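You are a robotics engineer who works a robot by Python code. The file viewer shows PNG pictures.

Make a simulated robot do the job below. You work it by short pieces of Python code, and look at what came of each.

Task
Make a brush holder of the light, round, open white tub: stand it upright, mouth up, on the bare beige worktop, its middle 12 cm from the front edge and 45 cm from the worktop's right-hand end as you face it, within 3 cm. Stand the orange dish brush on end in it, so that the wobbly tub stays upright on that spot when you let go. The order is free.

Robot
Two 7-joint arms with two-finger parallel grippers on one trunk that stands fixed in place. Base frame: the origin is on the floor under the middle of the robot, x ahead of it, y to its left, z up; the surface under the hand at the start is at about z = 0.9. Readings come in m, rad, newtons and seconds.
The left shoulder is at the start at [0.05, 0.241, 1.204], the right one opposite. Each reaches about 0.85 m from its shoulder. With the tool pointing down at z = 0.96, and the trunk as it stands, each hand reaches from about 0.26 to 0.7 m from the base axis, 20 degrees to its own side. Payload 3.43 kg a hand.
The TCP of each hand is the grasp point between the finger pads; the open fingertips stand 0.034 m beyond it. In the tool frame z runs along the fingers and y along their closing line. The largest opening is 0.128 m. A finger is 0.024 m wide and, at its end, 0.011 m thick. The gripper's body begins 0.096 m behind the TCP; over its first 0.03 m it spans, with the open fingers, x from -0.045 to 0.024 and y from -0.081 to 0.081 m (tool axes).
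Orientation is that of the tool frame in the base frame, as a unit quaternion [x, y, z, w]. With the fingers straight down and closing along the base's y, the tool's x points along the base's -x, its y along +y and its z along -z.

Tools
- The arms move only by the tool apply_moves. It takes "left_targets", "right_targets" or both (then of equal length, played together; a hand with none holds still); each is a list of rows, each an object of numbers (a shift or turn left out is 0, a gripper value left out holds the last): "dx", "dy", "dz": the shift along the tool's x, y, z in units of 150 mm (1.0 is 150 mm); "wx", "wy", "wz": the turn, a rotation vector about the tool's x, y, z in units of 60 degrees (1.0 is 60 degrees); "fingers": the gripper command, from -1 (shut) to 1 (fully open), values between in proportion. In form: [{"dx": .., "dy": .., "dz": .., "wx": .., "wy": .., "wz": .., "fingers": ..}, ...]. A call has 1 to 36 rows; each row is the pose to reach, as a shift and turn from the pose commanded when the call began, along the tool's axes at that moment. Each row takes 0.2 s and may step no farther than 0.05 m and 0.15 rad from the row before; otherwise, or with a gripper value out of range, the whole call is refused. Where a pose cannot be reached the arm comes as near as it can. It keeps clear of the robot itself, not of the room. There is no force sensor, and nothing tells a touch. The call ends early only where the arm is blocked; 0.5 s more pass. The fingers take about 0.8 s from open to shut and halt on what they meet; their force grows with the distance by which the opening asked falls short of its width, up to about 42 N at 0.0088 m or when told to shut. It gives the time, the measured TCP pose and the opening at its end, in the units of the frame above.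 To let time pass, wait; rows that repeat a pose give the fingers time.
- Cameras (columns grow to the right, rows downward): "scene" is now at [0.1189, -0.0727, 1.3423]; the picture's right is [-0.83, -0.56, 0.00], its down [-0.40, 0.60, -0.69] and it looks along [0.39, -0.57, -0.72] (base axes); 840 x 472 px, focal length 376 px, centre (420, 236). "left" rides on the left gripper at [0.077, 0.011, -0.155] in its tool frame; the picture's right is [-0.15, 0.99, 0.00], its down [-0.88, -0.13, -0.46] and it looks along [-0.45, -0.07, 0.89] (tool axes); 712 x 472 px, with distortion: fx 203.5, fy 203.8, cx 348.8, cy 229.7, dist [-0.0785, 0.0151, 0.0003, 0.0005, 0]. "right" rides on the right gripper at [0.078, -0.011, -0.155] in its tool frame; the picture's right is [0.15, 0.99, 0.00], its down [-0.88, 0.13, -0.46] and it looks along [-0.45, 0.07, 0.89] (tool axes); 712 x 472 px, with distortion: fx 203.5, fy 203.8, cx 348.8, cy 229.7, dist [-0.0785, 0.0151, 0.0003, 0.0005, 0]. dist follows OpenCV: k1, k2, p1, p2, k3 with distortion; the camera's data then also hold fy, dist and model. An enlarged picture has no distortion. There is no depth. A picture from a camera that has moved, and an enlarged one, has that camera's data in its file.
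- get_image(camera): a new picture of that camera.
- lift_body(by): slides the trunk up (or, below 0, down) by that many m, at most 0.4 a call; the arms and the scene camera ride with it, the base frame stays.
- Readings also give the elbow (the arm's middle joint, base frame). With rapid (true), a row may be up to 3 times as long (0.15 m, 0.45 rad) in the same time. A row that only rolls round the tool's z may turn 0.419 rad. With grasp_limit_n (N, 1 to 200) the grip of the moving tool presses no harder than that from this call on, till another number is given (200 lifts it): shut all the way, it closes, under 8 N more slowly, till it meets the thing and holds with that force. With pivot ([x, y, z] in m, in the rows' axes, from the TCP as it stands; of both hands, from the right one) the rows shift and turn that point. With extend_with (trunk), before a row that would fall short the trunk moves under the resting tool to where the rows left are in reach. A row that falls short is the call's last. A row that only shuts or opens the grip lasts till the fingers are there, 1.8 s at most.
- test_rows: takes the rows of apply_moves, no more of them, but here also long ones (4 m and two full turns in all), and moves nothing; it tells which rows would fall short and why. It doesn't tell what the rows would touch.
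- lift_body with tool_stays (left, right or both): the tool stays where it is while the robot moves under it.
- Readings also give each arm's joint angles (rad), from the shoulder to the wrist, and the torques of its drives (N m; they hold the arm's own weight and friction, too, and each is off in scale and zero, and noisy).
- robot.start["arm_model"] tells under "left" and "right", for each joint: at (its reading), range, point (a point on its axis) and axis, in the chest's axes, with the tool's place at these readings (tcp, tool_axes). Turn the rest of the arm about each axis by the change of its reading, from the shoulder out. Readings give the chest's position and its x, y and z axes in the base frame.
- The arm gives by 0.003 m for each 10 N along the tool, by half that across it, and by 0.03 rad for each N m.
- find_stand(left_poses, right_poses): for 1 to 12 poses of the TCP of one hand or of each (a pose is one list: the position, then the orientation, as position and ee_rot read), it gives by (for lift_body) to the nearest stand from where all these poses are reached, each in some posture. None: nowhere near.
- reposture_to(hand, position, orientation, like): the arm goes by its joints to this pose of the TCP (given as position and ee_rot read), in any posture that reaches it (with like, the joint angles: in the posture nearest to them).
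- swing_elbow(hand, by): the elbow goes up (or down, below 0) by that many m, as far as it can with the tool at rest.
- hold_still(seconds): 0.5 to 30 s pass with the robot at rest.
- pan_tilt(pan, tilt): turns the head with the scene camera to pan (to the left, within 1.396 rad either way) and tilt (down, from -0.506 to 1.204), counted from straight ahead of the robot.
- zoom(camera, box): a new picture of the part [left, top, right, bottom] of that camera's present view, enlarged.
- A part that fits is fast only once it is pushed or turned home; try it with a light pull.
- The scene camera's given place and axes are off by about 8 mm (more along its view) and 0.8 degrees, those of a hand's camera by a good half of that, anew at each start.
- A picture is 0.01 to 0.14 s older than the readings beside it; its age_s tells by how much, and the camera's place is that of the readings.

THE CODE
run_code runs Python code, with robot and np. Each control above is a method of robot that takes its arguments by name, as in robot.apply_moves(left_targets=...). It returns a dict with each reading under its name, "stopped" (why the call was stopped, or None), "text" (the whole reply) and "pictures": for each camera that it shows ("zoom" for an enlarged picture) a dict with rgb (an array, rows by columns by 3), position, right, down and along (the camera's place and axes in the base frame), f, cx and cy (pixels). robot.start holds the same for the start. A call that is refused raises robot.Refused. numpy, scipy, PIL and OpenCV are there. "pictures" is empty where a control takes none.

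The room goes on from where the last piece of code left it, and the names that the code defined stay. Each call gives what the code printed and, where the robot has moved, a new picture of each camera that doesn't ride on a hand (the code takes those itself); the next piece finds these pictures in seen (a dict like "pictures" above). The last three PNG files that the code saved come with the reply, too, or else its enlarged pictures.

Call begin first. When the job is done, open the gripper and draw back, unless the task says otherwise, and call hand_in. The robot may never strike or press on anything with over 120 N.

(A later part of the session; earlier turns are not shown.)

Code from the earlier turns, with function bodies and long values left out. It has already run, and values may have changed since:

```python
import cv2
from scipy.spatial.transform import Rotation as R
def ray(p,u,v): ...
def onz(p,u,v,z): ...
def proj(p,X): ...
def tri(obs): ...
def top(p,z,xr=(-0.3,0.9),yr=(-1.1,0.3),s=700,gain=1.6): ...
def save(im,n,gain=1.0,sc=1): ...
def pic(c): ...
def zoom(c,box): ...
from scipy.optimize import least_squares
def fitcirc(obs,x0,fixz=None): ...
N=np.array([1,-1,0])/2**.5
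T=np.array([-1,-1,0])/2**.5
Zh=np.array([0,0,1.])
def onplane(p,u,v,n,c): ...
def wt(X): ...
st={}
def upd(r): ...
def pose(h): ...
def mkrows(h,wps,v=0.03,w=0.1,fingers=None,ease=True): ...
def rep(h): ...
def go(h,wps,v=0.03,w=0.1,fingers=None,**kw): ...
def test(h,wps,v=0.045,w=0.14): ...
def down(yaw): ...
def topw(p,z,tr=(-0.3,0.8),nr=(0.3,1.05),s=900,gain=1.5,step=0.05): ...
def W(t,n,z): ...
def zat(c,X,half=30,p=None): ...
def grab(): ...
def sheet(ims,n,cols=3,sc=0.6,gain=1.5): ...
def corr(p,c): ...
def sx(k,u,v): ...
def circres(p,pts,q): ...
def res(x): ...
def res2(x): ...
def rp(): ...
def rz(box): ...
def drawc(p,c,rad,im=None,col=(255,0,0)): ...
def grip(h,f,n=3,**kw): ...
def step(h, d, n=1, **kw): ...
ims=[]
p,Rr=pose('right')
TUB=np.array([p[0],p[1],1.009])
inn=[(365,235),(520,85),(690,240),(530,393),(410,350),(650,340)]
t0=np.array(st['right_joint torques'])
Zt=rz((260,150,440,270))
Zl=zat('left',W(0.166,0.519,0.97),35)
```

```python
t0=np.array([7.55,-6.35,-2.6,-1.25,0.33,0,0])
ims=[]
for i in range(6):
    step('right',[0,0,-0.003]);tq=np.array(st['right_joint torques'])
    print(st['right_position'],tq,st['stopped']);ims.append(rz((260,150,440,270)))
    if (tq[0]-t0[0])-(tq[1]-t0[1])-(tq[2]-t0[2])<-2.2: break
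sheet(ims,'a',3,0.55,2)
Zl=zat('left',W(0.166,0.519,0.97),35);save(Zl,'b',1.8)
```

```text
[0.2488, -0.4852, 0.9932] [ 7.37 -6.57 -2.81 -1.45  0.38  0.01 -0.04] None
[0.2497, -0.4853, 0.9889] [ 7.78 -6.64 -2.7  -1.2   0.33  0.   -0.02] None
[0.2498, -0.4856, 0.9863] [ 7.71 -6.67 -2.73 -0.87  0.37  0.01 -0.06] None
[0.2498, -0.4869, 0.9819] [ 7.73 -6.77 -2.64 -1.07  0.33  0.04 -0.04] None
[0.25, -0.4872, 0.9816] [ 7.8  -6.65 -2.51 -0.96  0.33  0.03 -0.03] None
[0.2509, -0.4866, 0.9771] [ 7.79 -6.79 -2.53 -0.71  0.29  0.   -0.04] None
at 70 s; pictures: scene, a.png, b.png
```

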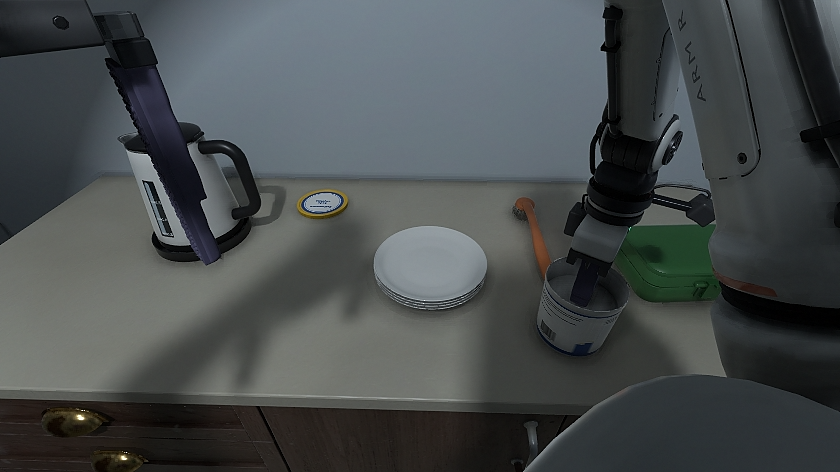

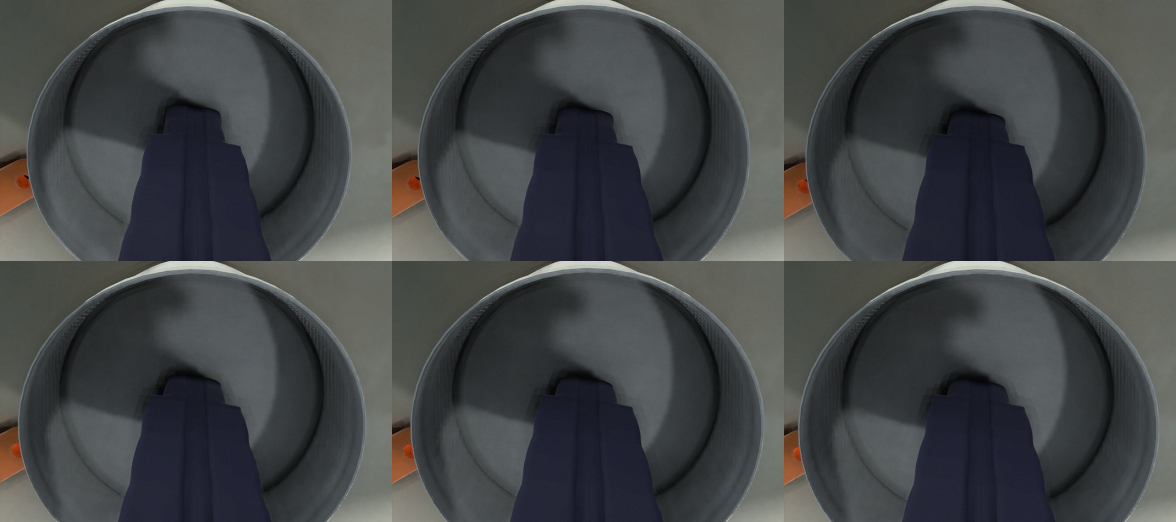

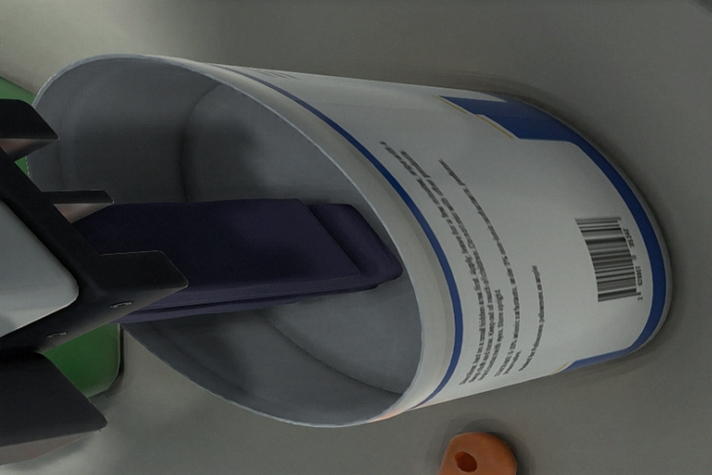

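```python
t0=np.array([7.75,-6.75,-2.55,-0.9,0.33,0,0])
for i in range(16):
    step('right',[0,0,-0.003]);tq=np.array(st['right_joint torques'])
    print(st['right_position'],tq,st['stopped'])
    if (tq[0]-t0[0])-(tq[1]-t0[1])-(tq[2]-t0[2])<-2.2 or st['right_position'][2]<0.934: break
Zl=zat('left',W(0.166,0.519,0.97),35);save(Zl,'b',1.8)
p,_=pose('right')
go('right',[([p[0],p[1],1.08],down(10))],v=0.015)
grip('right',0.0,4)
```

```text
[0.2498, -0.4857, 0.9749] [ 7.55 -6.79 -2.47 -1.19  0.27  0.13  0.  ] None
[0.249, -0.4863, 0.9716] [ 7.79 -6.62 -2.62 -1.21  0.31  0.19 -0.02] None
[0.2492, -0.4849, 0.9686] [ 8.71 -6.93 -2.44 -0.79  0.36  0.04 -0.06] None
[0.249, -0.4848, 0.9663] [ 8.15 -6.87 -2.57 -0.71  0.35 -0.01 -0.07] None
[0.2479, -0.4844, 0.9631] [ 7.95 -7.14 -2.59 -0.97  0.37  0.03 -0.07] None
[0.2478, -0.4854, 0.9607] [ 7.54 -7.28 -2.39 -0.86  0.31  0.08  0.02] None
[0.2485, -0.4847, 0.9584] [ 7.82 -7.21 -2.63 -0.89  0.31  0.06 -0.07] None
[0.248, -0.4842, 0.9537] [ 7.75 -6.96 -2.16 -0.85  0.36 -0.03 -0.06] None
[0.2498, -0.4863, 0.9509] [ 7.82 -7.1  -2.   -0.81  0.34  0.13  0.03] None
[0.2479, -0.4851, 0.9483] [ 7.52 -7.38 -1.91 -1.04  0.35 -0.03 -0.05] None
[0.2489, -0.4856, 0.9439] [ 7.47 -7.06 -2.07 -0.56  0.37  0.   -0.05] None
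[0.2491, -0.4863, 0.942] [ 7.92 -7.43 -2.09 -0.79  0.28  0.11  0.  ] None
[0.2497, -0.4865, 0.9385] [ 7.76 -7.82 -2.27 -0.5   0.34  0.09  0.  ] None
[0.2475, -0.4853, 0.9377] [ 7.57 -5.98 -1.33  0.1   0.33  0.11 -0.1 ] None
[0.2473, -0.4852, 0.9377] [ 5.87 -4.1  -0.77  0.36  0.5  -0.09 -0.08] None
right pos [ 0.2512 -0.4844  1.0758] wt [0.1649 0.5201 1.0758] z [-0.0022  0.0018 -1.    ] y [-0.1753  0.9845  0.0022] gap 0.0 
   q [2.628, -0.087, 2.011, 2.117, 0.616, 0.963, 1.513] elbow [0.2079, -0.2291, 1.4695] chest z 1.2024 stopped None
right pos [ 0.2515 -0.4845  1.0753] wt [0.1648 0.5204 1.0753] z [-0.0022  0.0018 -1.    ] y [-0.1753  0.9845  0.0022] gap 0.0638 
   q [2.637, -0.08, 2.019, 2.117, 0.604, 0.955, 1.525] elbow [0.2067, -0.2336, 1.4706] chest z 1.2026 stopped None
at 82 s; pictures: scene, b.png
```

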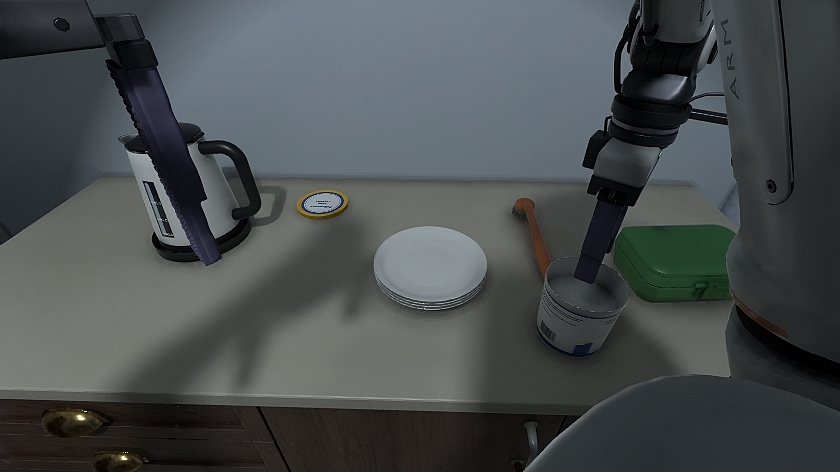

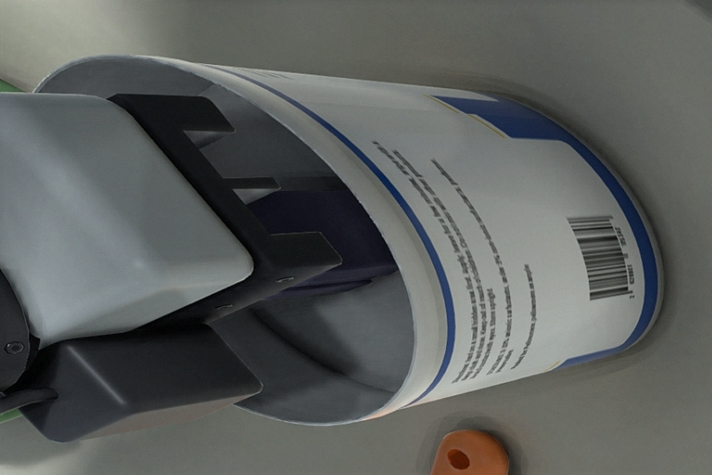

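```python
grip('right',1,3)
go('right',[(W(0.16,0.70,1.09),down(10)),(W(0.16,0.80,1.07),down(-45))])
B1=rp();B1z=rz((230,20,470,260));save(B1z,'a',1.6,1.5)
save(topw(B1z,0.92,(0.05,0.27),(0.58,0.92),2500,1.6,0.02),'b')
Rside=R.from_rotvec(N*np.radians(-30))*down(45)
print(wt(Rside.apply([0,0,1])),wt(Rside.apply([1,0,0])))
test('right',[(W(0.24,0.74,1.07),down(45))])
```

```text
right pos [ 0.2515 -0.4846  1.0753] wt [0.1648 0.5205 1.0753] z [-0.0022  0.0018 -1.    ] y [-0.1753  0.9845  0.0022] gap 0.1278 
   q [2.637, -0.08, 2.019, 2.117, 0.604, 0.955, 1.525] elbow [0.2095, -0.2318, 1.4747] chest z 1.2026 stopped None
right pos [ 0.4483 -0.6789  1.0703] wt [0.1631 0.7971 1.0703] z [-0.0022  0.0052 -1.    ] y [0.7106 0.7036 0.0022] gap 0.1278 
   q [1.962, 0.607, 1.998, 0.476, 0.85, 1.587, 2.915] elbow [0.277, -0.4318, 1.2895] chest z 1.2026 stopped None
[ 0.5    0.    -0.866] [0.866 0.    0.5  ]
every row is in reach
at 87 s; pictures: scene, a.png, b.png
```

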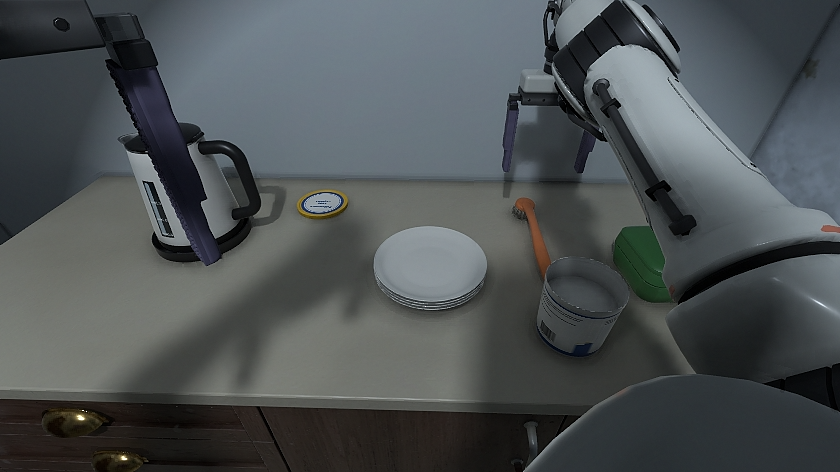

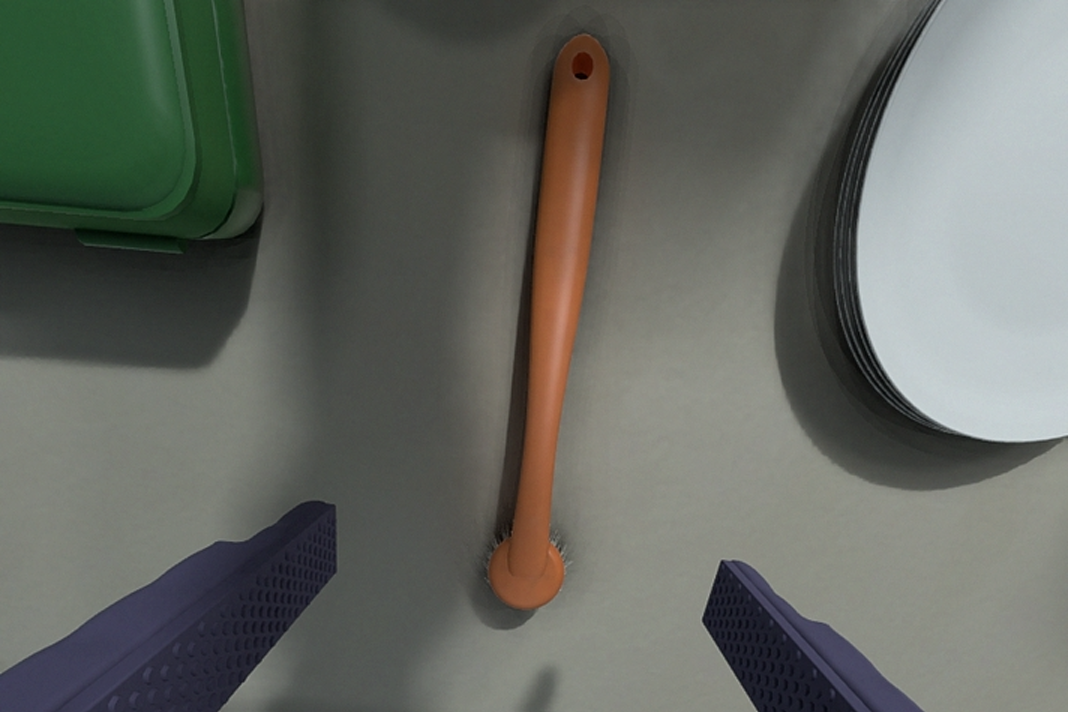

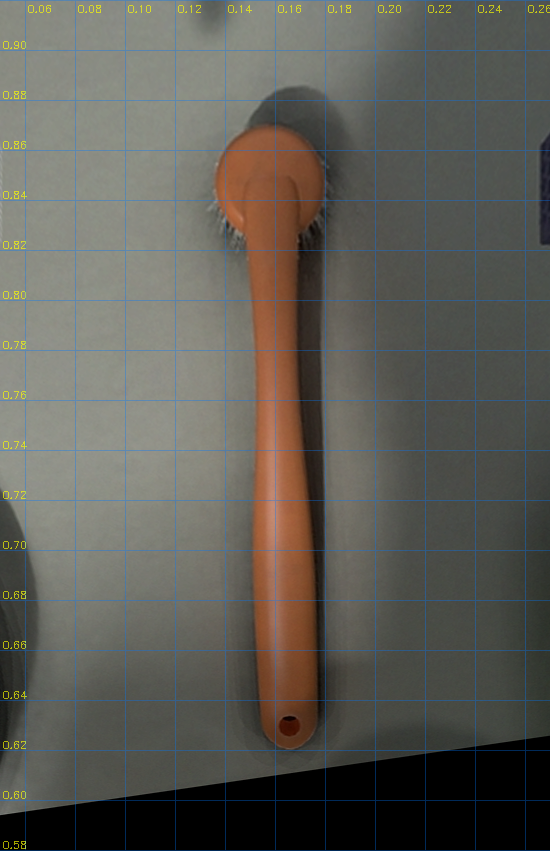

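```python
Rside=R.from_rotvec(N*np.radians(25))*down(45)
print(wt(Rside.apply([0,0,1])),wt(Rside.apply([1,0,0])))
go('right',[(W(0.19,0.74,1.08),down(45)),(W(0.25,0.73,1.07),Rside)])
B2=rp();c=proj(B2,W(0.16,0.74,0.92));print(c)
B2z=rz((c[0]-100,c[1]-66,c[0]+100,c[1]+66));save(B2z,'a',1.6,1.5)
def sidew(p,o,ax,ar,zr,s=3500,gain=1.6,step=0.02):
    a_=np.arange(ar[0],ar[1],1/s);zs=np.arange(zr[1],zr[0],-1/s)
    Zz,Aa=np.meshgrid(zs,a_,indexing='ij')
    X=o+Aa[...,None]*ax+Zz[...,None]*Zh
    uv=proj(p,X).astype(np.float32)
    im=cv2.remap(p['rgb'],uv[...,0],uv[...,1],cv2.INTER_CUBIC)
    im=np.clip(im*gain,0,255).astype(np.uint8).copy();ov=im.copy()
    for n in np.arange(np.ceil(zr[0]/step)*step,zr[1],step):
        r=int(round((zr[1]-n)*s));cv2.line(ov,(0,r),(im.shape[1],r),(0,120,255),1);cv2.putText(im,f'{n:.2f}',(2,r-2),0,0.4,(255,255,0),1)
    for t in np.arange(np.ceil(ar[0]/step)*step,ar[1],step):
        c=int(round((t-ar[0])*s));cv2.line(ov,(c,0),(c,im.shape[0]),(0,120,255),1);cv2.putText(im,f'{t:.2f}',(c+2,12),0,0.4,(255,255,0),1)
    return cv2.addWeighted(im,0.65,ov,0.35,0)
axb=W(-0.0085,0.235,0);axb/=np.linalg.norm(axb);ob=W(0.165,0.62,0)
save(sidew(B2z,ob,axb,(-0.02,0.28),(0.86,1.0)),'b')
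```

```text
[-0.4226  0.     -0.9063] [ 0.9063  0.     -0.4226]
right pos [ 0.3416 -0.6926  1.0691] wt [0.2482 0.7313 1.0691] z [ 0.299   0.3013 -0.9054] y [-0.7136  0.7005 -0.0026] gap 0.1278 
   q [2.478, 0.859, 2.147, 0.834, 0.586, 1.51, 1.028] elbow [0.1775, -0.4864, 1.346] chest z 1.2032 stopped None
[341.7849 184.7344]
at 92 s; pictures: scene, a.png, b.png
```

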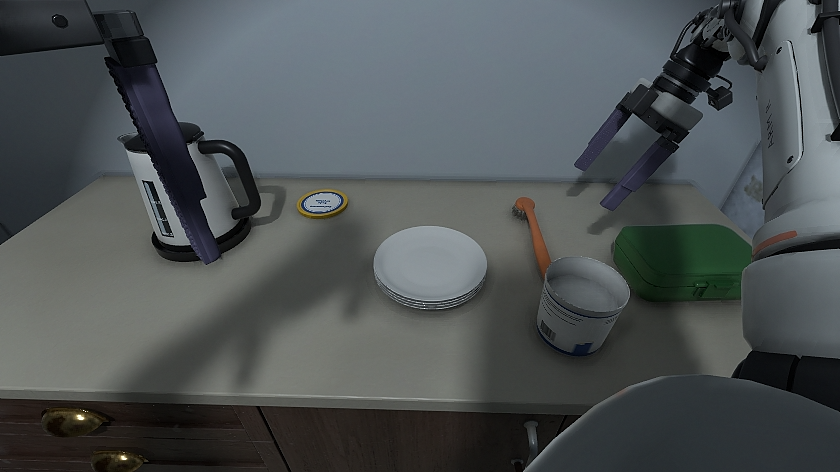

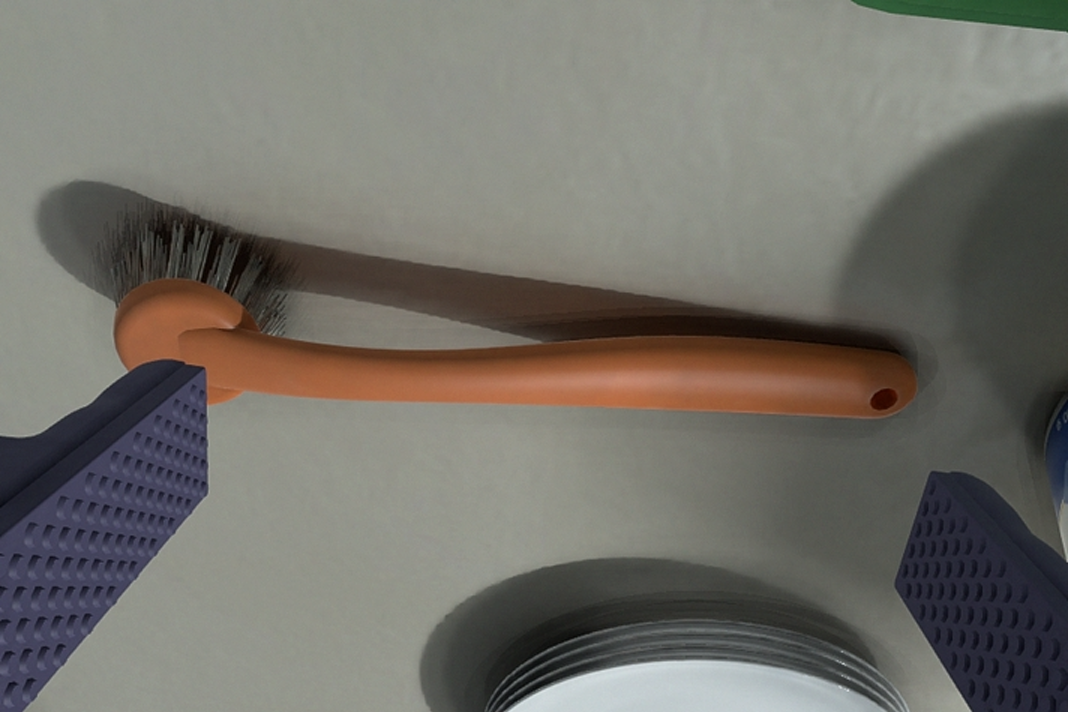

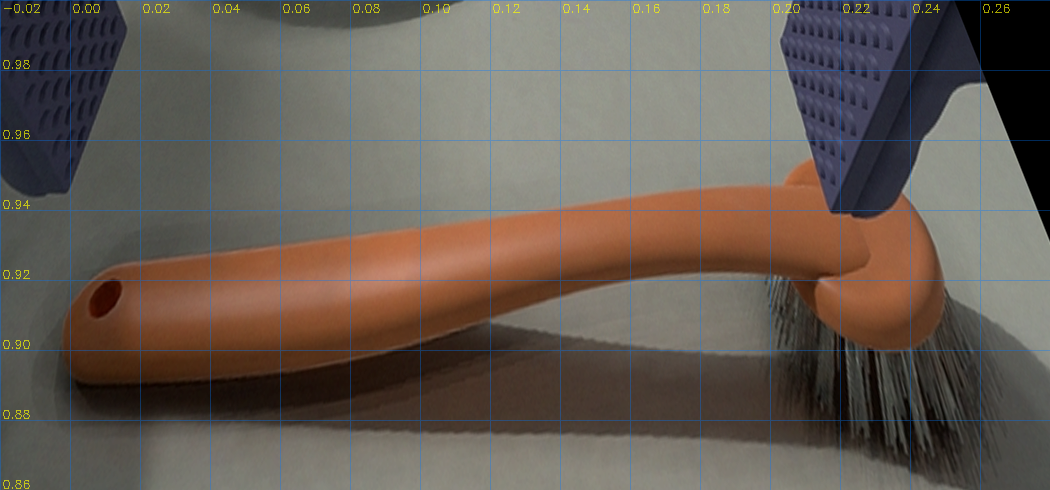

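```python
ob=W(0.1648,0.62,0.9)
def frame(es,eh): return R.from_matrix(np.stack([es,np.cross(eh,es),eh],1))
RB=frame(axb,Zh)
al=np.radians(20)
zt=np.array([np.sin(al),0,-np.cos(al)]);xt=np.array([-np.cos(al),0,-np.sin(al)])
Rg=R.from_matrix(np.stack([xt,np.cross(zt,xt),zt],1))   # tool in brush frame
tipB=np.array([0.068,0,0.0075]);pg=tipB-0.034*zt
Ppick=ob+RB.apply(pg);Rpick=RB*Rg
print(wt(Ppick),wt(Rpick.apply([0,0,1])),wt(Rpick.apply([1,0,0])), 'cam',wt(Ppick+Rpick.apply([0.078,-0.011,-0.155])))
test('right',[(W(0.16,0.70,1.07),down(0)),(Ppick+[0,0,0.1],Rpick),(Ppick,Rpick)])
TUBC=np.array([0.2495,-0.4855,0.9])
def place(phi,th,footx,footz,foot=np.array([0.248,0,0.022])):
    d=np.cos(np.radians(phi))*T-np.sin(np.radians(phi))*N;th=np.radians(th)
    Rb=frame(-np.sin(th)*d-np.cos(th)*Zh,np.cos(th)*d-np.sin(th)*Zh)
    o=TUBC+footx*d+footz*Zh-Rb.apply(foot)
    return o+Rb.apply(pg),Rb*Rg
for phi in (0,20,40,60,120,150,180):
    P,Q=place(phi,30,-0.02,0.005);P2,Q2=place(phi,10,0.0,0.13)
    print(phi,wt(P),robot.find_stand(right_poses=[[*P,*Q.as_quat()],[*P2,*Q2.as_quat()]])['text'])
```

```text
[0.1628 0.6763 0.9394] [-0.0124  0.3418 -0.9397] [ 0.034  -0.9391 -0.342 ] cam [0.1783 0.5505 1.0584]
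every row is in reach
0 [0.2578 0.5197 1.0622] by: -0.1
20 [0.2523 0.4886 1.0622] by: 0.0
40 [0.2365 0.4613 1.0622] by: 0.0
60 [0.2123 0.441  1.0622] by: -0.3
120 [0.1214 0.441  1.0622] by: None
150 [0.0881 0.4743 1.0622] by: 0.0
180 [0.076  0.5197 1.0622] by: 0.0
at 92 s; pictures: scene
```

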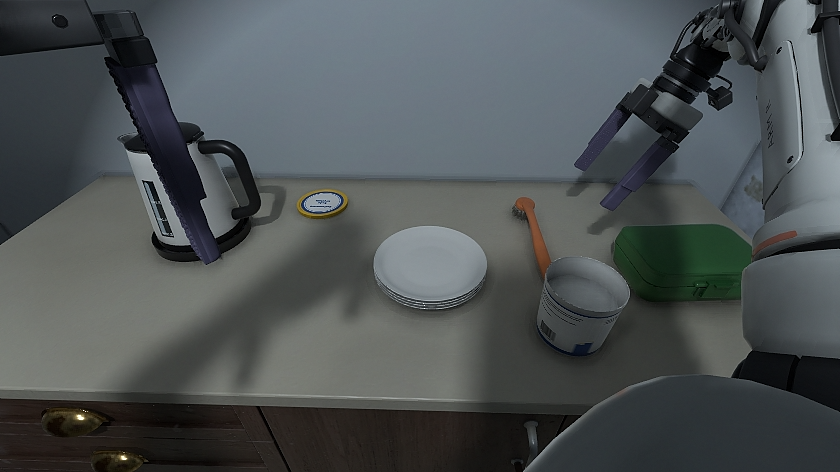

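```python
AM=robot.start['arm_model']
def fk(h,q,cz=None):
    m=AM[h];cz=st['chest position'][2] if cz is None else cz
    Rr=np.eye(3);t=np.zeros(3);pts=[]
    for i in range(7):
        a=np.array(m['axis'][i]);p=np.array(m['point'][i])
        pts.append(Rr@p+t)
        Ri=R.from_rotvec(a/np.linalg.norm(a)*(q[i]-m['at'][i])).as_matrix()
        t=t+Rr@(p-Ri@p);Rr=Rr@Ri
    o=np.array([0,0,cz])
    return Rr@np.array(m['tcp'])+t+o,R.from_matrix(Rr@np.array(m['tool_axes']).T),np.array(pts)+o
print(fk('right',st['right_joint angles'])[0],st['right_position'])
def iks(h,P,Q,n=30,cz=None):
    lo,hi=np.array(AM[h]['range']).T;out=[];rng=np.random.default_rng(0)
    for k in range(n):
        q0=lo+(hi-lo)*rng.uniform(0.1,0.9,7)
        def f(q):
            p,r_,_=fk(h,q,cz);return np.r_[p-P,0.3*(Q.inv()*r_).as_rotvec()]
        s_=least_squares(f,q0,bounds=(lo+0.03,hi-0.03),max_nfev=60)
        if s_.cost<1e-7: out.append(s_.x)
    return out
for phi in (25,):
    P,Q=place(phi,30,-0.02,0.005)
    for q in sorted(iks('right',P,Q),key=lambda q:q[2]):
        pts=fk('right',q)[2];print(phi,q.round(2),'elbow',wt(pts[3]).round(2),'wrist',wt(pts[5]).round(2))
P,Q=place(25,30,-0.02,0.005);P2,Q2=place(25,10,0.0,0.13)
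test('right',[(W(0.16,0.70,1.07),down(0)),(Ppick+[0,0,0.1],Rpick),(W(0.16,0.66,1.17),Rpick),(P2,Q2),(P,Q)])
```

```text
[ 0.3405 -0.6938  1.069 ] [0.3416, -0.6926, 1.0691]
25 [ 1.33  2.48 -2.26  1.79  0.49  1.42 -2.5 ] elbow [0.44 0.19 1.25] wrist [0.46 0.38 1.02]
25 [ 1.34  2.49 -2.26  1.79  0.48  1.41 -2.49] elbow [0.44 0.18 1.24] wrist [0.46 0.38 1.02]
25 [ 1.38  2.52 -2.25  1.79  0.44  1.4  -2.45] elbow [0.44 0.17 1.24] wrist [0.46 0.38 1.02]
25 [ 1.41  2.54 -2.24  1.79  0.41  1.38 -2.42] elbow [0.44 0.17 1.23] wrist [0.46 0.38 1.02]
25 [-1.11  0.27  1.19  1.79 -0.28  1.34 -1.74] elbow [0.39 0.09 1.07] wrist [0.46 0.38 1.02]
25 [-0.87  0.2   1.34  1.79 -0.52  1.44 -1.5 ] elbow [0.35 0.1  1.01] wrist [0.46 0.38 1.02]
25 [-0.84  0.19  1.36  1.79 -0.54  1.45 -1.48] elbow [0.35 0.11 1.  ] wrist [0.46 0.38 1.02]
25 [-0.82  0.19  1.37  1.79  2.58 -1.46  1.68] elbow [0.34 0.11 1.  ] wrist [0.46 0.38 1.02]
25 [-0.8   0.19  1.38  1.79 -0.58  1.47 -1.44] elbow [0.34 0.11 0.99] wrist [0.46 0.38 1.02]
25 [-0.7   0.17  1.45  1.79  2.48 -1.53  1.79] elbow [0.32 0.12 0.97] wrist [0.46 0.38 1.02]
25 [-0.69  0.17  1.46  1.79 -0.67  1.54 -1.35] elbow [0.32 0.12 0.97] wrist [0.46 0.38 1.02]
25 [-0.68  0.17  1.46  1.79 -0.68  1.54 -1.34] elbow [0.32 0.12 0.97] wrist [0.46 0.38 1.02]
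25 [-0.63  0.16  1.5   1.79 -0.72  1.58 -1.3 ] elbow [0.31 0.13 0.96] wrist [0.46 0.38 1.02]
25 [-0.51  0.16  1.58  1.79 -0.81  1.66 -1.21] elbow [0.29 0.15 0.94] wrist [0.46 0.38 1.02]
25 [-0.51  0.16  1.58  1.79 -0.81  1.66 -1.21] elbow [0.29 0.15 0.94] wrist [0.46 0.38 1.02]
25 [-0.42  0.16  1.64  1.79 -0.88  1.74 -1.15] elbow [0.27 0.17 0.93] wrist [0.46 0.38 1.02]
25 [-0.32  0.17  1.7   1.79  2.21 -1.81  2.05] elbow [0.26 0.19 0.92] wrist [0.46 0.38 1.02]
25 [-0.27  0.18  1.74  1.79  2.17 -1.86  2.09] elbow [0.25 0.2  0.91] wrist [0.46 0.38 1.02]
25 [-0.15  0.2   1.81  1.79 -1.04  1.96 -0.98] elbow [0.23 0.23 0.91] wrist [0.46 0.38 1.02]
right hand would fall short: row 10, 11, 12, 13, 14 (row 10: joint 6, 7 at its end (1 is at the shoulder); short by 0.013 m and 0.209 rad; another posture of the arm reaches the last pose; with extend_with the robot looks for a place from which the rows are in reach)
at 92 s; pictures: scene
```

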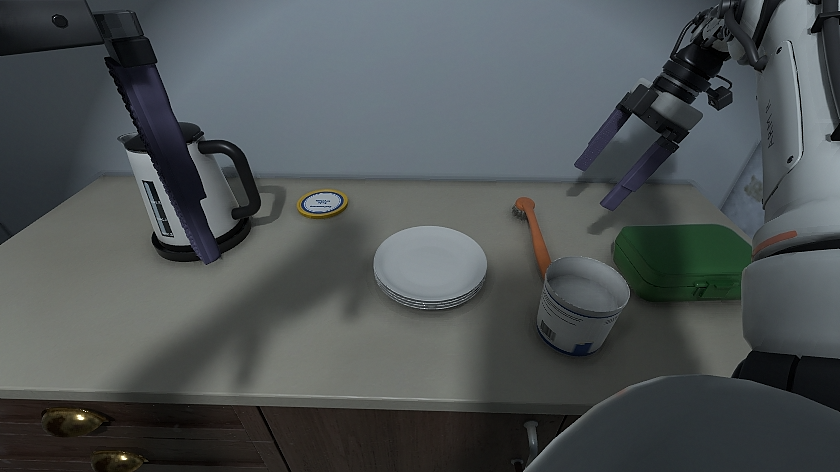

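```python
lo,hi=np.array(AM['right']['range']).T
def ikn(P,Q,q0,h='right',reg=1e-3):
    lo,hi=np.array(AM[h]['range']).T
    def f(q):
        p,r_,_=fk(h,q);return np.r_[p-P,0.3*(Q.inv()*r_).as_rotvec(),reg*(q-q0)]
    s_=least_squares(f,np.clip(q0,lo+0.06,hi-0.06),bounds=(lo+0.05,hi-0.05));return s_.x,np.linalg.norm(s_.fun[:6])
Mw=np.stack([T,N,Zh])
def sdbox(X,a,b):
    a=np.array(a);b=np.array(b);d=np.abs(X-(a+b)/2)-(b-a)/2
    return np.linalg.norm(np.maximum(d,0),axis=-1)+np.minimum(d.max(-1),0)
BOX={'top':([-1,0.395,0],[0.62,1.1,0.9]),'tub':([0.11,0.463,0.9],[0.224,0.577,1.01]),'case':([0.28,0.56,0.9],[0.56,0.78,0.99]),'sau':([-0.15,0.54,0.9],[0.05,0.74,0.945]),'wallr':([0.74,-2,0],[2,2,3]),'wallb':([-2,0.99,0],[2,2,3]),'shelf':([-0.45,0.73,1.51],[0.6,1.1,1.7]),'brk':([0.15,0.78,1.34],[0.35,1.1,1.52])}
brushpts=Rg.inv().apply(np.array([[0.0,0,0.007],[0.12,0,0.023],[0.17,0,0.03],[0.228,0,0.018]])-pg);brr=[0.013,0.013,0.012,0.033]
def spheres(q,brush=True):
    p,Rr,pts=fk('right',q);S=[];rad=[]
    for a,b,r_ in((pts[1],pts[3],0.06),(pts[3],pts[5],0.06)):
        for f in(0.33,0.66,1):S.append(a+(b-a)*f);rad.append(r_)
    for x,r_ in(([0,0,0.02],0.025),([0,0,-0.05],0.03),([-0.01,0.06,-0.13],0.045),([-0.01,-0.06,-0.13],0.045),([0,0,-0.17],0.05),([0.09,-0.011,-0.165],0.035)):S.append(p+Rr.apply(x));rad.append(r_)
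    if brush:
        S+=list(p+Rr.apply(brushpts));rad+=brr
    return np.array(S),np.array(rad)
def clear(q):
    S,rad=spheres(q);X=S@Mw.T
    D=[sdbox(X,*b)-rad for b in BOX.values()]
    body=sdbox(S,[-0.15,-0.15,0],[0.15,0.15,1.45])-rad;body[:2]=1
    return np.array(D+[body])
Pup=W(0.163,0.66,1.12)
qa,e=ikn(Pup,Rpick,np.array([1.9,0.1,1.5,1.6,1.25,1.4,2.3]));print(qa,e)
P2,Q2=place(25,15,0.0,0.17)
qb,e=ikn(P2,Q2,np.array([-0.6,0.3,1.6,1.8,-0.7,1.6,-1.3]));print(qb,e,wt(P2))
qc,e=ikn(P2,Q2,np.array([-0.6,0.3,1.6,1.8,2.45,-1.6,1.8]));print(qc,e)
def plan(qa,qb,n=10):
    Q0=np.linspace(qa,qb,n+1)
    def f(x):
        Qs=np.vstack([qa,x.reshape(-1,7),qb]);o=[np.diff(Qs,axis=0).ravel()*0.1,np.diff(Qs,2,axis=0).ravel()*0.1]
        for q in Qs[1:-1]: o.append(np.maximum(0.08-clear(q),0).max(0)*5)
        return np.concatenate(o)
    s_=least_squares(f,Q0[1:-1].ravel(),bounds=(np.tile(lo+0.1,n-1),np.tile(hi-0.1,n-1)),max_nfev=25)
    return np.vstack([qa,s_.x.reshape(-1,7),qb]),s_.cost
names=list(BOX)+['body']
for qe in(qb,qc):
    Qs,c=plan(qa,qe);print(c)
    for q in Qs:
        p,Rr,pts=fk('right',q);D=clear(q);print(q.round(2),wt(p).round(2),wt(Rr.apply([0,0,1])).round(2),wt(Rr.apply([1,0,0])).round(2),'el',wt(pts[3]).round(2),D.min().round(3),names[D.min(1).argmin()])
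    if qe is qb: PLb=Qs
    else: PLc=Qs
```

```text
[ 2.0145 -0.1043  1.5035  1.8485  1.4151  1.3717  2.1028] 3.0764397665980594e-06
[-0.9701  0.5357  1.9209  1.998  -0.648   1.3622 -0.7341] 4.808862740988184e-06 [0.2271 0.4916 1.2506]
[-0.9893  0.5296  1.9193  1.9981  2.508  -1.3518  2.3931] 4.960677645306259e-06
0.030004770413429555
[ 2.01 -0.1   1.5   1.85  1.42  1.37  2.1 ] [0.16 0.66 1.12] [-0.01  0.34 -0.94] [ 0.03 -0.94 -0.34] el [-0.07  0.39  1.34] 0.069 tub
[1.78 0.03 1.22 1.86 0.99 1.19 1.85] [0.35 0.56 1.18] [ 0.64 -0.01 -0.77] [ 0.09 -0.99  0.09] el [-0.06  0.44  1.27] 0.08 case
[1.55 0.15 1.16 1.94 0.59 1.17 1.55] [0.4  0.43 1.22] [ 0.74 -0.53 -0.42] [-0.1 -0.7  0.7] el [-0.03  0.47  1.21] 0.08 case
[1.45 0.08 1.23 2.01 0.36 1.21 1.23] [0.37 0.39 1.23] [ 0.69 -0.7  -0.21] [ 0.04 -0.25  0.97] el [-0.05  0.45  1.17] 0.136 top
[ 1.18 -0.02  1.4   2.12  0.2   1.23  0.91] [0.34 0.35 1.22] [ 0.6  -0.79  0.17] [0.19 0.34 0.92] el [-0.06  0.42  1.09] 0.076 tub
[0.06 0.09 1.97 2.17 0.06 1.23 0.61] [0.34 0.27 1.28] [-0.24 -0.25  0.94] [0.48 0.81 0.34] el [0.16 0.25 0.9 ] 0.073 top
[-0.26  0.3   2.1   2.1  -0.07  1.25  0.33] [0.32 0.29 1.34] [-0.58 -0.02  0.82] [0.67 0.55 0.49] el [0.27 0.22 0.92] 0.081 body
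[-0.38  0.47  2.08  2.05 -0.21  1.28  0.06] [0.29 0.33 1.37] [-0.74  0.04  0.67] [0.65 0.32 0.69] el [0.32 0.24 0.96] 0.105 top
[-0.52  0.56  2.02  2.03 -0.35  1.31 -0.2 ] [0.26 0.39 1.36] [-0.85  0.16  0.49] [0.51 0.14 0.85] el [0.36 0.24 0.99] 0.12 top
[-0.73  0.56  1.97  2.01 -0.5   1.33 -0.47] [0.23 0.45 1.32] [-0.92  0.31  0.24] [0.27 0.05 0.96] el [0.39 0.21 1.02] 0.149 tub
[-0.97  0.54  1.92  2.   -0.65  1.36 -0.73] [0.23 0.49 1.25] [-0.9   0.42 -0.09] [-0.08  0.04  1.  ] el [0.41 0.18 1.06] 0.047 tub
0.020083321783303135
[ 2.01 -0.1   1.5   1.85  1.42  1.37  2.1 ] [0.16 0.66 1.12] [-0.01  0.34 -0.94] [ 0.03 -0.94 -0.34] el [-0.07  0.39  1.34] 0.069 tub
[ 1.87 -0.11  1.38  1.95  1.48  1.15  2.12] [0.25 0.66 1.13] [ 0.32  0.44 -0.84] [-0.04 -0.88 -0.47] el [-0.08  0.4   1.3 ] 0.08 tub
[ 1.7  -0.12  1.28  2.07  1.54  0.93  2.14] [0.32 0.63 1.16] [ 0.63  0.44 -0.64] [-0.04 -0.81 -0.59] el [-0.09  0.41  1.25] 0.105 brk
[ 1.45 -0.13  1.2   2.21  1.62  0.69  2.16] [0.37 0.59 1.2 ] [ 0.88  0.36 -0.32] [ 0.07 -0.76 -0.65] el [-0.1   0.41  1.17] 0.08 brk
[ 0.99 -0.13  1.2   2.35  1.73  0.42  2.19] [0.39 0.54 1.24] [0.95 0.27 0.17] [ 0.32 -0.81 -0.49] el [-0.07  0.38  1.04] 0.078 tub
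[-0.03  0.09  1.55  2.41  1.85  0.14  2.22] [0.43 0.47 1.31] [0.51 0.37 0.77] [ 0.19 -0.93  0.32] el [0.17 0.23 0.9 ] 0.074 top
[-0.44  0.21  1.72  2.33  1.97 -0.16  2.25] [0.39 0.51 1.34] [0.08 0.65 0.75] [ 0.11 -0.76  0.64] el [0.29 0.17 0.93] 0.082 brk
[-0.64  0.3   1.8   2.23  2.1  -0.45  2.29] [0.35 0.54 1.33] [-0.23  0.79  0.57] [ 0.1  -0.56  0.82] el [0.34 0.16 0.97] 0.097 brk
[-0.77  0.38  1.86  2.14  2.24 -0.75  2.32] [0.3  0.55 1.31] [-0.5   0.79  0.35] [ 0.1  -0.35  0.93] el [0.37 0.16 1.01] 0.156 brk
[-0.88  0.46  1.89  2.07  2.37 -1.05  2.36] [0.26 0.53 1.28] [-0.74  0.66  0.13] [ 0.04 -0.14  0.99] el [0.39 0.16 1.04] 0.096 tub
[-0.99  0.53  1.92  2.    2.51 -1.35  2.39] [0.23 0.49 1.25] [-0.9   0.42 -0.09] [-0.08  0.04  1.  ] el [0.41 0.17 1.07] 0.047 tub
at 92 s; pictures: none, as the robot has not moved
```

```python
for phi in (150,170,190):
  for th in (30,15):
    P,Q=place(phi,th,-0.02,0.005 if th==30 else 0.13)
    L=sorted(iks('right',P,Q,16),key=lambda q:q[0])
    print(phi,th,len(L),wt(P))
    for q in L[::max(1,len(L)//5)]:
        pts=fk('right',q)[2];D=clear(q);print('   ',q.round(2),'elbow',wt(pts[3]).round(2),'wrist',wt(pts[5]).round(2),D[-1].min().round(3))
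```

```text
150 30 7 [0.0881 0.4743 1.0622]
    [-0.05 -0.36 -0.01  2.08  0.98  1.57  1.13] elbow [0.05 0.13 0.91] wrist [-0.11  0.36  1.02] -0.079
    [-0.05 -0.3  -0.05  2.08 -2.13 -1.63 -2.04] elbow [0.07 0.14 0.91] wrist [-0.11  0.36  1.02] -0.061
    [-0.04 -0.25 -0.08  2.08 -2.1  -1.67 -2.07] elbow [0.07 0.16 0.9 ] wrist [-0.11  0.36  1.02] -0.048
    [-0.04 -0.19 -0.12  2.08 -2.07 -1.73 -2.1 ] elbow [0.09 0.17 0.9 ] wrist [-0.11  0.36  1.02] -0.032
    [-0.03 -0.12 -0.16  2.08  1.1   1.79  1.01] elbow [0.1  0.18 0.9 ] wrist [-0.11  0.36  1.02] -0.019
    [ 0.01  0.05 -0.27  2.08 -1.96 -1.95 -2.21] elbow [0.13 0.23 0.89] wrist [-0.11  0.36  1.02] 0.016
    [ 0.02  0.08 -0.28  2.08  1.19  1.98  0.92] elbow [0.13 0.24 0.89] wrist [-0.11  0.36  1.02] 0.021
150 15 6 [0.1266 0.4965 1.2106]
    [ 0.53 -0.29  0.02  2.34 -1.99 -1.52 -2.8 ] elbow [-0.05  0.26  0.96] wrist [-0.08  0.38  1.23] 0.007
    [ 0.53 -0.32  0.04  2.34  1.14  1.49  0.35] elbow [-0.05  0.25  0.96] wrist [-0.08  0.38  1.23] 0.006
    [ 0.53 -0.36  0.06  2.34 -2.02 -1.45 -2.77] elbow [-0.06  0.25  0.96] wrist [-0.08  0.38  1.23] 0.004
    [ 0.54  0.01 -0.11  2.34 -1.88 -1.81 -2.91] elbow [0.01 0.33 0.95] wrist [-0.08  0.38  1.23] 0.059
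    [ 0.54  0.04 -0.13  2.34  1.27  1.84  0.22] elbow [0.02 0.34 0.95] wrist [-0.08  0.38  1.23] 0.067
    [ 0.55  0.11 -0.16  2.34  1.29  1.9   0.2 ] elbow [0.03 0.35 0.95] wrist [-0.08  0.38  1.23] 0.084
170 30 4 [0.0773 0.5039 1.0622]
    [ 0.28 -0.11  0.04  1.73 -2.12 -1.98 -2.14] elbow [0.04 0.26 0.91] wrist [-0.15  0.46  1.02] -0.003
    [ 0.28 -0.13  0.05  1.73 -2.13 -1.96 -2.13] elbow [0.03 0.25 0.91] wrist [-0.15  0.46  1.02] -0.008
    [ 0.28 -0.14  0.06  1.73  1.    1.96  1.01] elbow [0.03 0.25 0.91] wrist [-0.15  0.46  1.02] -0.01
    [ 0.31 -0.32  0.23  1.73 -2.26 -1.8  -2.01] elbow [-0.01  0.22  0.93] wrist [-0.15  0.46  1.02] -0.051
170 15 7 [0.1211 0.5117 1.2106]
    [0.67 0.05 0.01 2.   1.1  1.92 0.4 ] elbow [-0.    0.36  0.97] wrist [-0.11  0.47  1.23] 0.091
    [ 0.67  0.08 -0.01  2.   -2.03 -1.95 -2.76] elbow [0.01 0.37 0.97] wrist [-0.11  0.47  1.23] 0.099
    [ 0.67  0.09 -0.01  2.    1.11  1.96  0.38] elbow [0.01 0.37 0.97] wrist [-0.11  0.47  1.23] 0.1
    [ 0.67  0.1  -0.02  2.   -2.02 -1.97 -2.77] elbow [0.01 0.37 0.97] wrist [-0.11  0.47  1.23] 0.102
    [ 0.67  0.11 -0.03  2.   -2.02 -1.98 -2.77] elbow [0.01 0.38 0.97] wrist [-0.11  0.47  1.23] 0.104
    [ 0.69 -0.19  0.18  2.   -2.16 -1.71 -2.61] elbow [-0.05  0.32  0.98] wrist [-0.11  0.47  1.23] 0.055
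    [ 0.72 -0.3   0.26  2.   -2.23 -1.62 -2.55] elbow [-0.07  0.29  0.99] wrist [-0.11  0.47  1.23] 0.05
190 30 4 [0.0773 0.5355 1.0622]
    [ 0.66 -0.28  0.6   1.34 -2.42 -1.97 -1.88] elbow [-0.06  0.29  0.98] wrist [-0.15  0.58  1.02] 0.04
    [ 0.68 -0.3   0.65  1.35  0.69  1.95  1.29] elbow [-0.06  0.29  0.98] wrist [-0.15  0.58  1.02] 0.042
    [ 0.7  -0.33  0.69  1.34  0.66  1.93  1.32] elbow [-0.07  0.29  0.99] wrist [-0.15  0.58  1.02] 0.044
    [ 0.72 -0.34  0.72  1.34 -2.5  -1.92 -1.81] elbow [-0.08  0.29  0.99] wrist [-0.15  0.58  1.02] 0.046
190 15 10 [0.1211 0.5278 1.2106]
    [ 0.83  0.01  0.25  1.67 -2.26 -1.98 -2.52] elbow [-0.03  0.38  1.01] wrist [-0.11  0.57  1.23] 0.113
    [0.83 0.   0.26 1.67 0.88 1.97 0.62] elbow [-0.03  0.38  1.01] wrist [-0.11  0.57  1.23] 0.112
    [ 0.86 -0.08  0.34  1.67 -2.32 -1.9  -2.46] elbow [-0.05  0.37  1.02] wrist [-0.11  0.57  1.23] 0.104
    [ 0.98 -0.31  0.61  1.67 -2.5  -1.72 -2.25] elbow [-0.11  0.33  1.05] wrist [-0.11  0.57  1.23] 0.097
    [ 2.28 -0.33  2.51  1.67  2.57 -1.67 -0.97] elbow [-0.09  0.31  1.38] wrist [-0.11  0.57  1.23] 0.077
at 92 s; pictures: none, as the robot has not moved
```

```python
def brushpose(d,th,footx,footz,foot):
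    # th>0: back of handle leans towards d (bristles face -d); th<0: leans towards -d (bristles face the lean side)
    th=np.radians(th)
    Rb=frame(-np.sin(th)*d-np.cos(th)*Zh,np.cos(th)*d-np.sin(th)*Zh)
    return TUBC+footx*d+footz*Zh-Rb.apply(foot),Rb
def tool(bp,g): return bp[0]+bp[1].apply(g[0]),bp[1]*g[1]
def grasp(s_,h_,al,camhead=False):
    al=np.radians(al);zt=np.array([np.sin(al),0,-np.cos(al)]);xt=np.array([-np.cos(al),0,-np.sin(al)])*(-1 if camhead else 1)
    return np.array([s_,0,h_])-0.034*zt,R.from_matrix(np.stack([xt,np.cross(zt,xt),zt],1))
G1=(pg,Rg);HC=np.array([0.228,0,0.017])
bB=brushpose(-T,-42,0.016,0.035,HC);bB2=brushpose(-T,-35,0.0,0.15,HC)
for b in(bB,bB2): P,Q=tool(b,G1);print(wt(P),wt(Q.apply([0,0,1])),wt(Q.apply([1,0,0])))
pre=[(W(0.16,0.70,1.07),down(0)),(Ppick+[0,0,0.1],Rpick),(W(0.16,0.66,1.15),Rpick)]
test('right',pre+[tool(bB2,G1),tool(bB,G1)])
for ch in(False,True):
    G2=grasp(0.05,0.011,80,ch)
    seq=[tool(bB,G2),tool(brushpose(-T,0,0.0,0.04,HC),G2),tool(brushpose(-T,28,-0.005,0.026,HC),G2)]
    q=np.array([2.5,0,2,2,0.7,1.0,1.0 if not ch else -2.0])
    for P,Q in seq:
        q,e=ikn(P,Q,q);print(ch,wt(P),wt(Q.apply([0,0,1])).round(2),wt(Q.apply([1,0,0])).round(2),q.round(2),round(e,4))
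```

```text
[0.249  0.5197 1.0776] [ 0.4695  0.     -0.8829] [0.8829 0.     0.4695]
[0.2469 0.5197 1.2035] [ 0.5736 -0.     -0.8192] [ 0.8192 -0.      0.5736]
every row is in reach
False [0.2925 0.5197 1.0921] [-0.53 -0.   -0.85] [ 0.85  0.   -0.53] [2.92 0.52 1.58 1.71 0.6  1.41 0.49] 0.0
False [0.167  0.5197 1.1515] [ 0.17 -0.   -0.98] [ 0.98 -0.    0.17] [ 2.46 -0.32  1.78  2.    0.61  1.24  0.9 ] 0.0
False [0.0727 0.5197 1.1128] [ 0.62  0.   -0.79] [0.79 0.   0.62] [ 2.54 -0.35  2.52  1.87 -0.02  1.17  1.89] 0.0115
True [0.2925 0.5197 1.0921] [-0.53  0.   -0.85] [-0.85  0.    0.53] [ 2.92  0.52  1.58  1.71  0.6   1.41 -2.65] 0.0
True [0.167  0.5197 1.1515] [ 0.17  0.   -0.98] [-0.98  0.   -0.17] [ 2.46 -0.32  1.78  2.    0.61  1.24 -2.24] 0.0
True [0.0727 0.5197 1.1128] [ 0.62 -0.   -0.79] [-0.79 -0.   -0.62] [ 2.54 -0.35  2.52  1.87 -0.02  1.17 -1.25] 0.0115
at 92 s; pictures: scene
```

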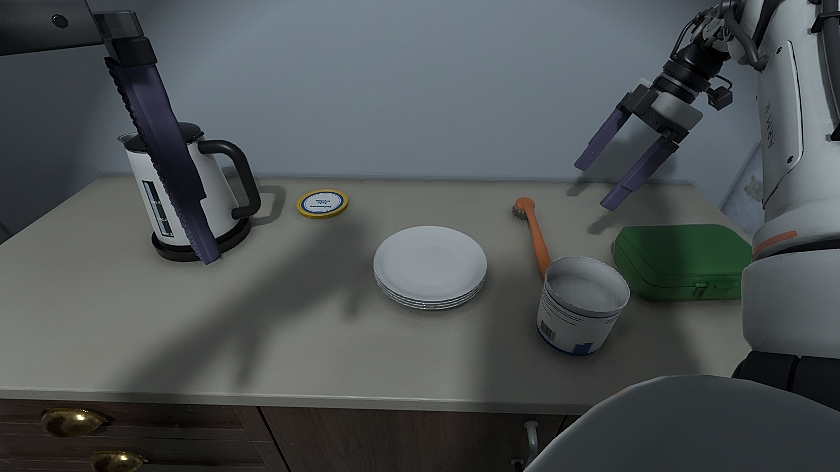

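```python
go('right',[(W(0.19,0.72,1.09),down(30)),(W(0.16,0.70,1.08),down(0)),(Ppick+[0,0,0.11],Rpick)],fingers=-0.1,w=0.12)
go('right',[(Ppick+[0,0,0.04],Rpick)],v=0.015)
Zp=rz((230,110,470,290))
def marks(p,pts,im=None,col=(0,255,0)):
    im=p['rgb'].copy() if im is None else im
    for u,v in proj(p,np.array(pts)): cv2.circle(im,(int(round(u)),int(round(v))),2,col,-1)
    return im
CL=np.array([[0,0,0.007],[0.04,0,0.010],[0.08,0,0.015],[0.12,0,0.023],[0.16,0,0.032],[0.2,0,0.035],[0.227,0,0.03]])
save(marks(Zp,ob+RB.apply(CL)),'a',1.5,1.5)
save(zat('left',W(0.166,0.58,1.02),50),'b',1.6)
```

```text
right pos [ 0.3632 -0.5943  1.0495] wt [0.1634 0.6771 1.0495] z [ 0.2512 -0.2373 -0.9384] y [ 0.6856  0.728  -0.0006] gap 0.0739 
   q [2.351, 0.051, 2.002, 1.862, 1.169, 0.794, 2.171] elbow [0.2736, -0.2734, 1.416] chest z 1.2044 stopped None
right pos [ 0.3615 -0.5943  0.9794] wt [0.1646 0.6759 0.9794] z [ 0.2432 -0.2315 -0.9419] y [ 0.6835  0.73   -0.003 ] gap 0.0613 
   q [2.29, 0.168, 2.143, 1.881, 1.311, 0.628, 2.019] elbow [0.283, -0.3095, 1.3942] chest z 1.2042 stopped None
at 98 s; pictures: scene, a.png, b.png
```

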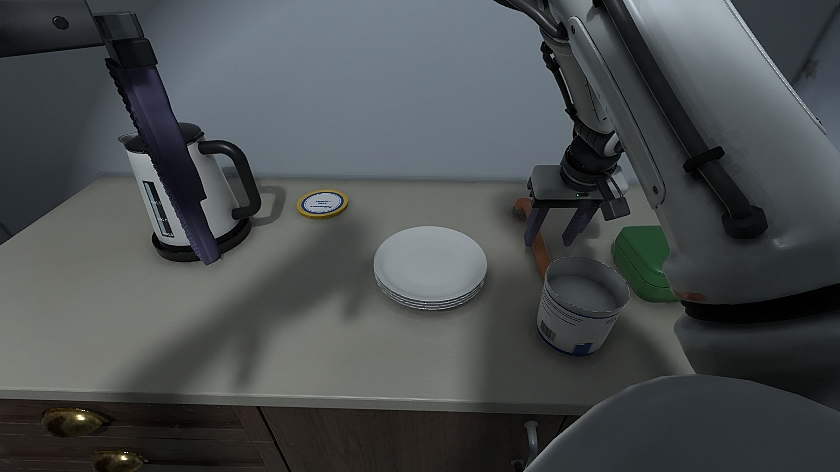

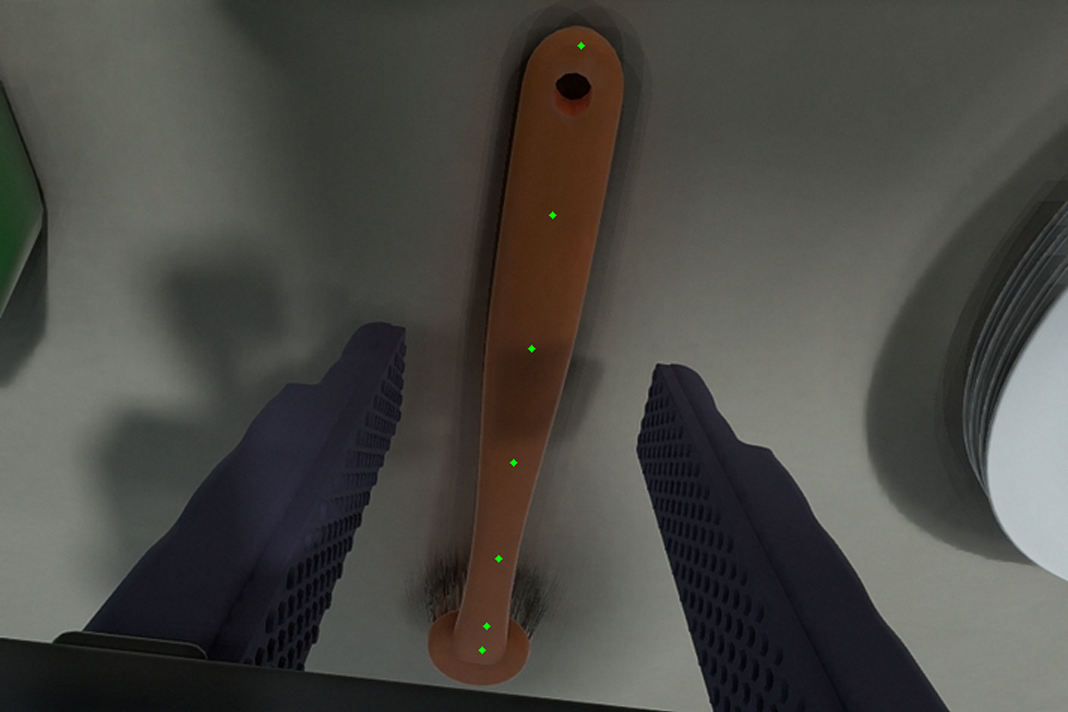

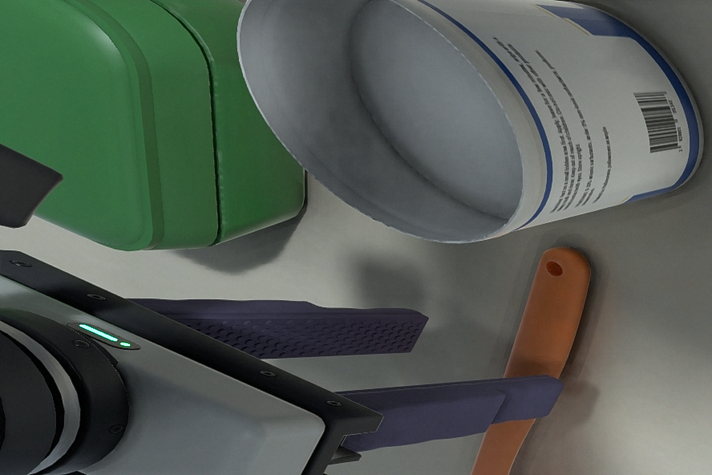

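```python
go('right',[(Ppick+[0,0,0.008],Rpick)],v=0.01);print(st['right_joint torques'])
go('right',[(Ppick+[0,0,0.0005],Rpick)],v=0.004);print(st['right_joint torques'])
grip('right',-1,8,grasp_limit_n=30);print(st['right_joint torques'])
pG=pose('right')
Zp=rz((230,110,470,290));save(marks(Zp,ob+RB.apply(CL)),'a',1.5,1.5)
go('right',[(Ppick+[0,0,0.05],Rpick)],v=0.012)
G1=(RB.inv().apply(pG[0]-ob),RB.inv()*pG[1]);print(G1[0],pg)
def bnow(g):
    p,Rr=pose('right');Rb=Rr*g[1].inv();return p-Rb.apply(g[0]),Rb
b=bnow(G1)
Zp=rz((230,110,470,290));save(marks(Zp,b[0]+b[1].apply(CL)),'b',1.5,1.5)
```

```text
right pos [ 0.3623 -0.5919  0.9482] wt [0.1624 0.6747 0.9482] z [ 0.2516 -0.2331 -0.9394] y [ 0.6758  0.737  -0.0018] gap 0.062 
   q [2.262, 0.227, 2.215, 1.885, 1.412, 0.55, 1.904] elbow [0.2897, -0.3263, 1.3831] chest z 1.2042 stopped None
[10.06, -7.61, -3.83, -1.41, 0.4, 0.08, 0.08]
right pos [ 0.3649 -0.5949  0.938 ] wt [0.1626 0.6787 0.938 ] z [ 0.2493 -0.232  -0.9402] y [0.6835 0.73   0.0011] gap 0.0592 
   q [2.253, 0.26, 2.244, 1.866, 1.417, 0.52, 1.902] elbow [0.2846, -0.3371, 1.3798] chest z 1.2047 stopped None
[10.26, -6.68, -4.03, -0.84, 0.46, -0.05, -0.02]
right pos [ 0.3648 -0.5949  0.9379] wt [0.1627 0.6786 0.9379] z [ 0.2493 -0.232  -0.9402] y [0.6835 0.73   0.0011] gap 0.0239 
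   q [2.253, 0.26, 2.244, 1.866, 1.417, 0.52, 1.902] elbow [0.2846, -0.3371, 1.3798] chest z 1.2047 stopped None
[10.75, -7.67, -3.61, -1.07, 0.52, -0.07, -0.01]
right pos [ 0.3646 -0.5927  0.992 ] wt [0.1613 0.6769 0.992 ] z [ 0.2524 -0.2349 -0.9387] y [0.6822 0.7312 0.0004] gap 0.0192 
   q [2.307, 0.15, 2.128, 1.883, 1.292, 0.644, 2.039] elbow [0.2829, -0.304, 1.3995] chest z 1.2047 stopped None
[ 0.0586 -0.      0.0379] [0.0564 0.     0.0394]
at 105 s; pictures: scene, a.png, b.png
```

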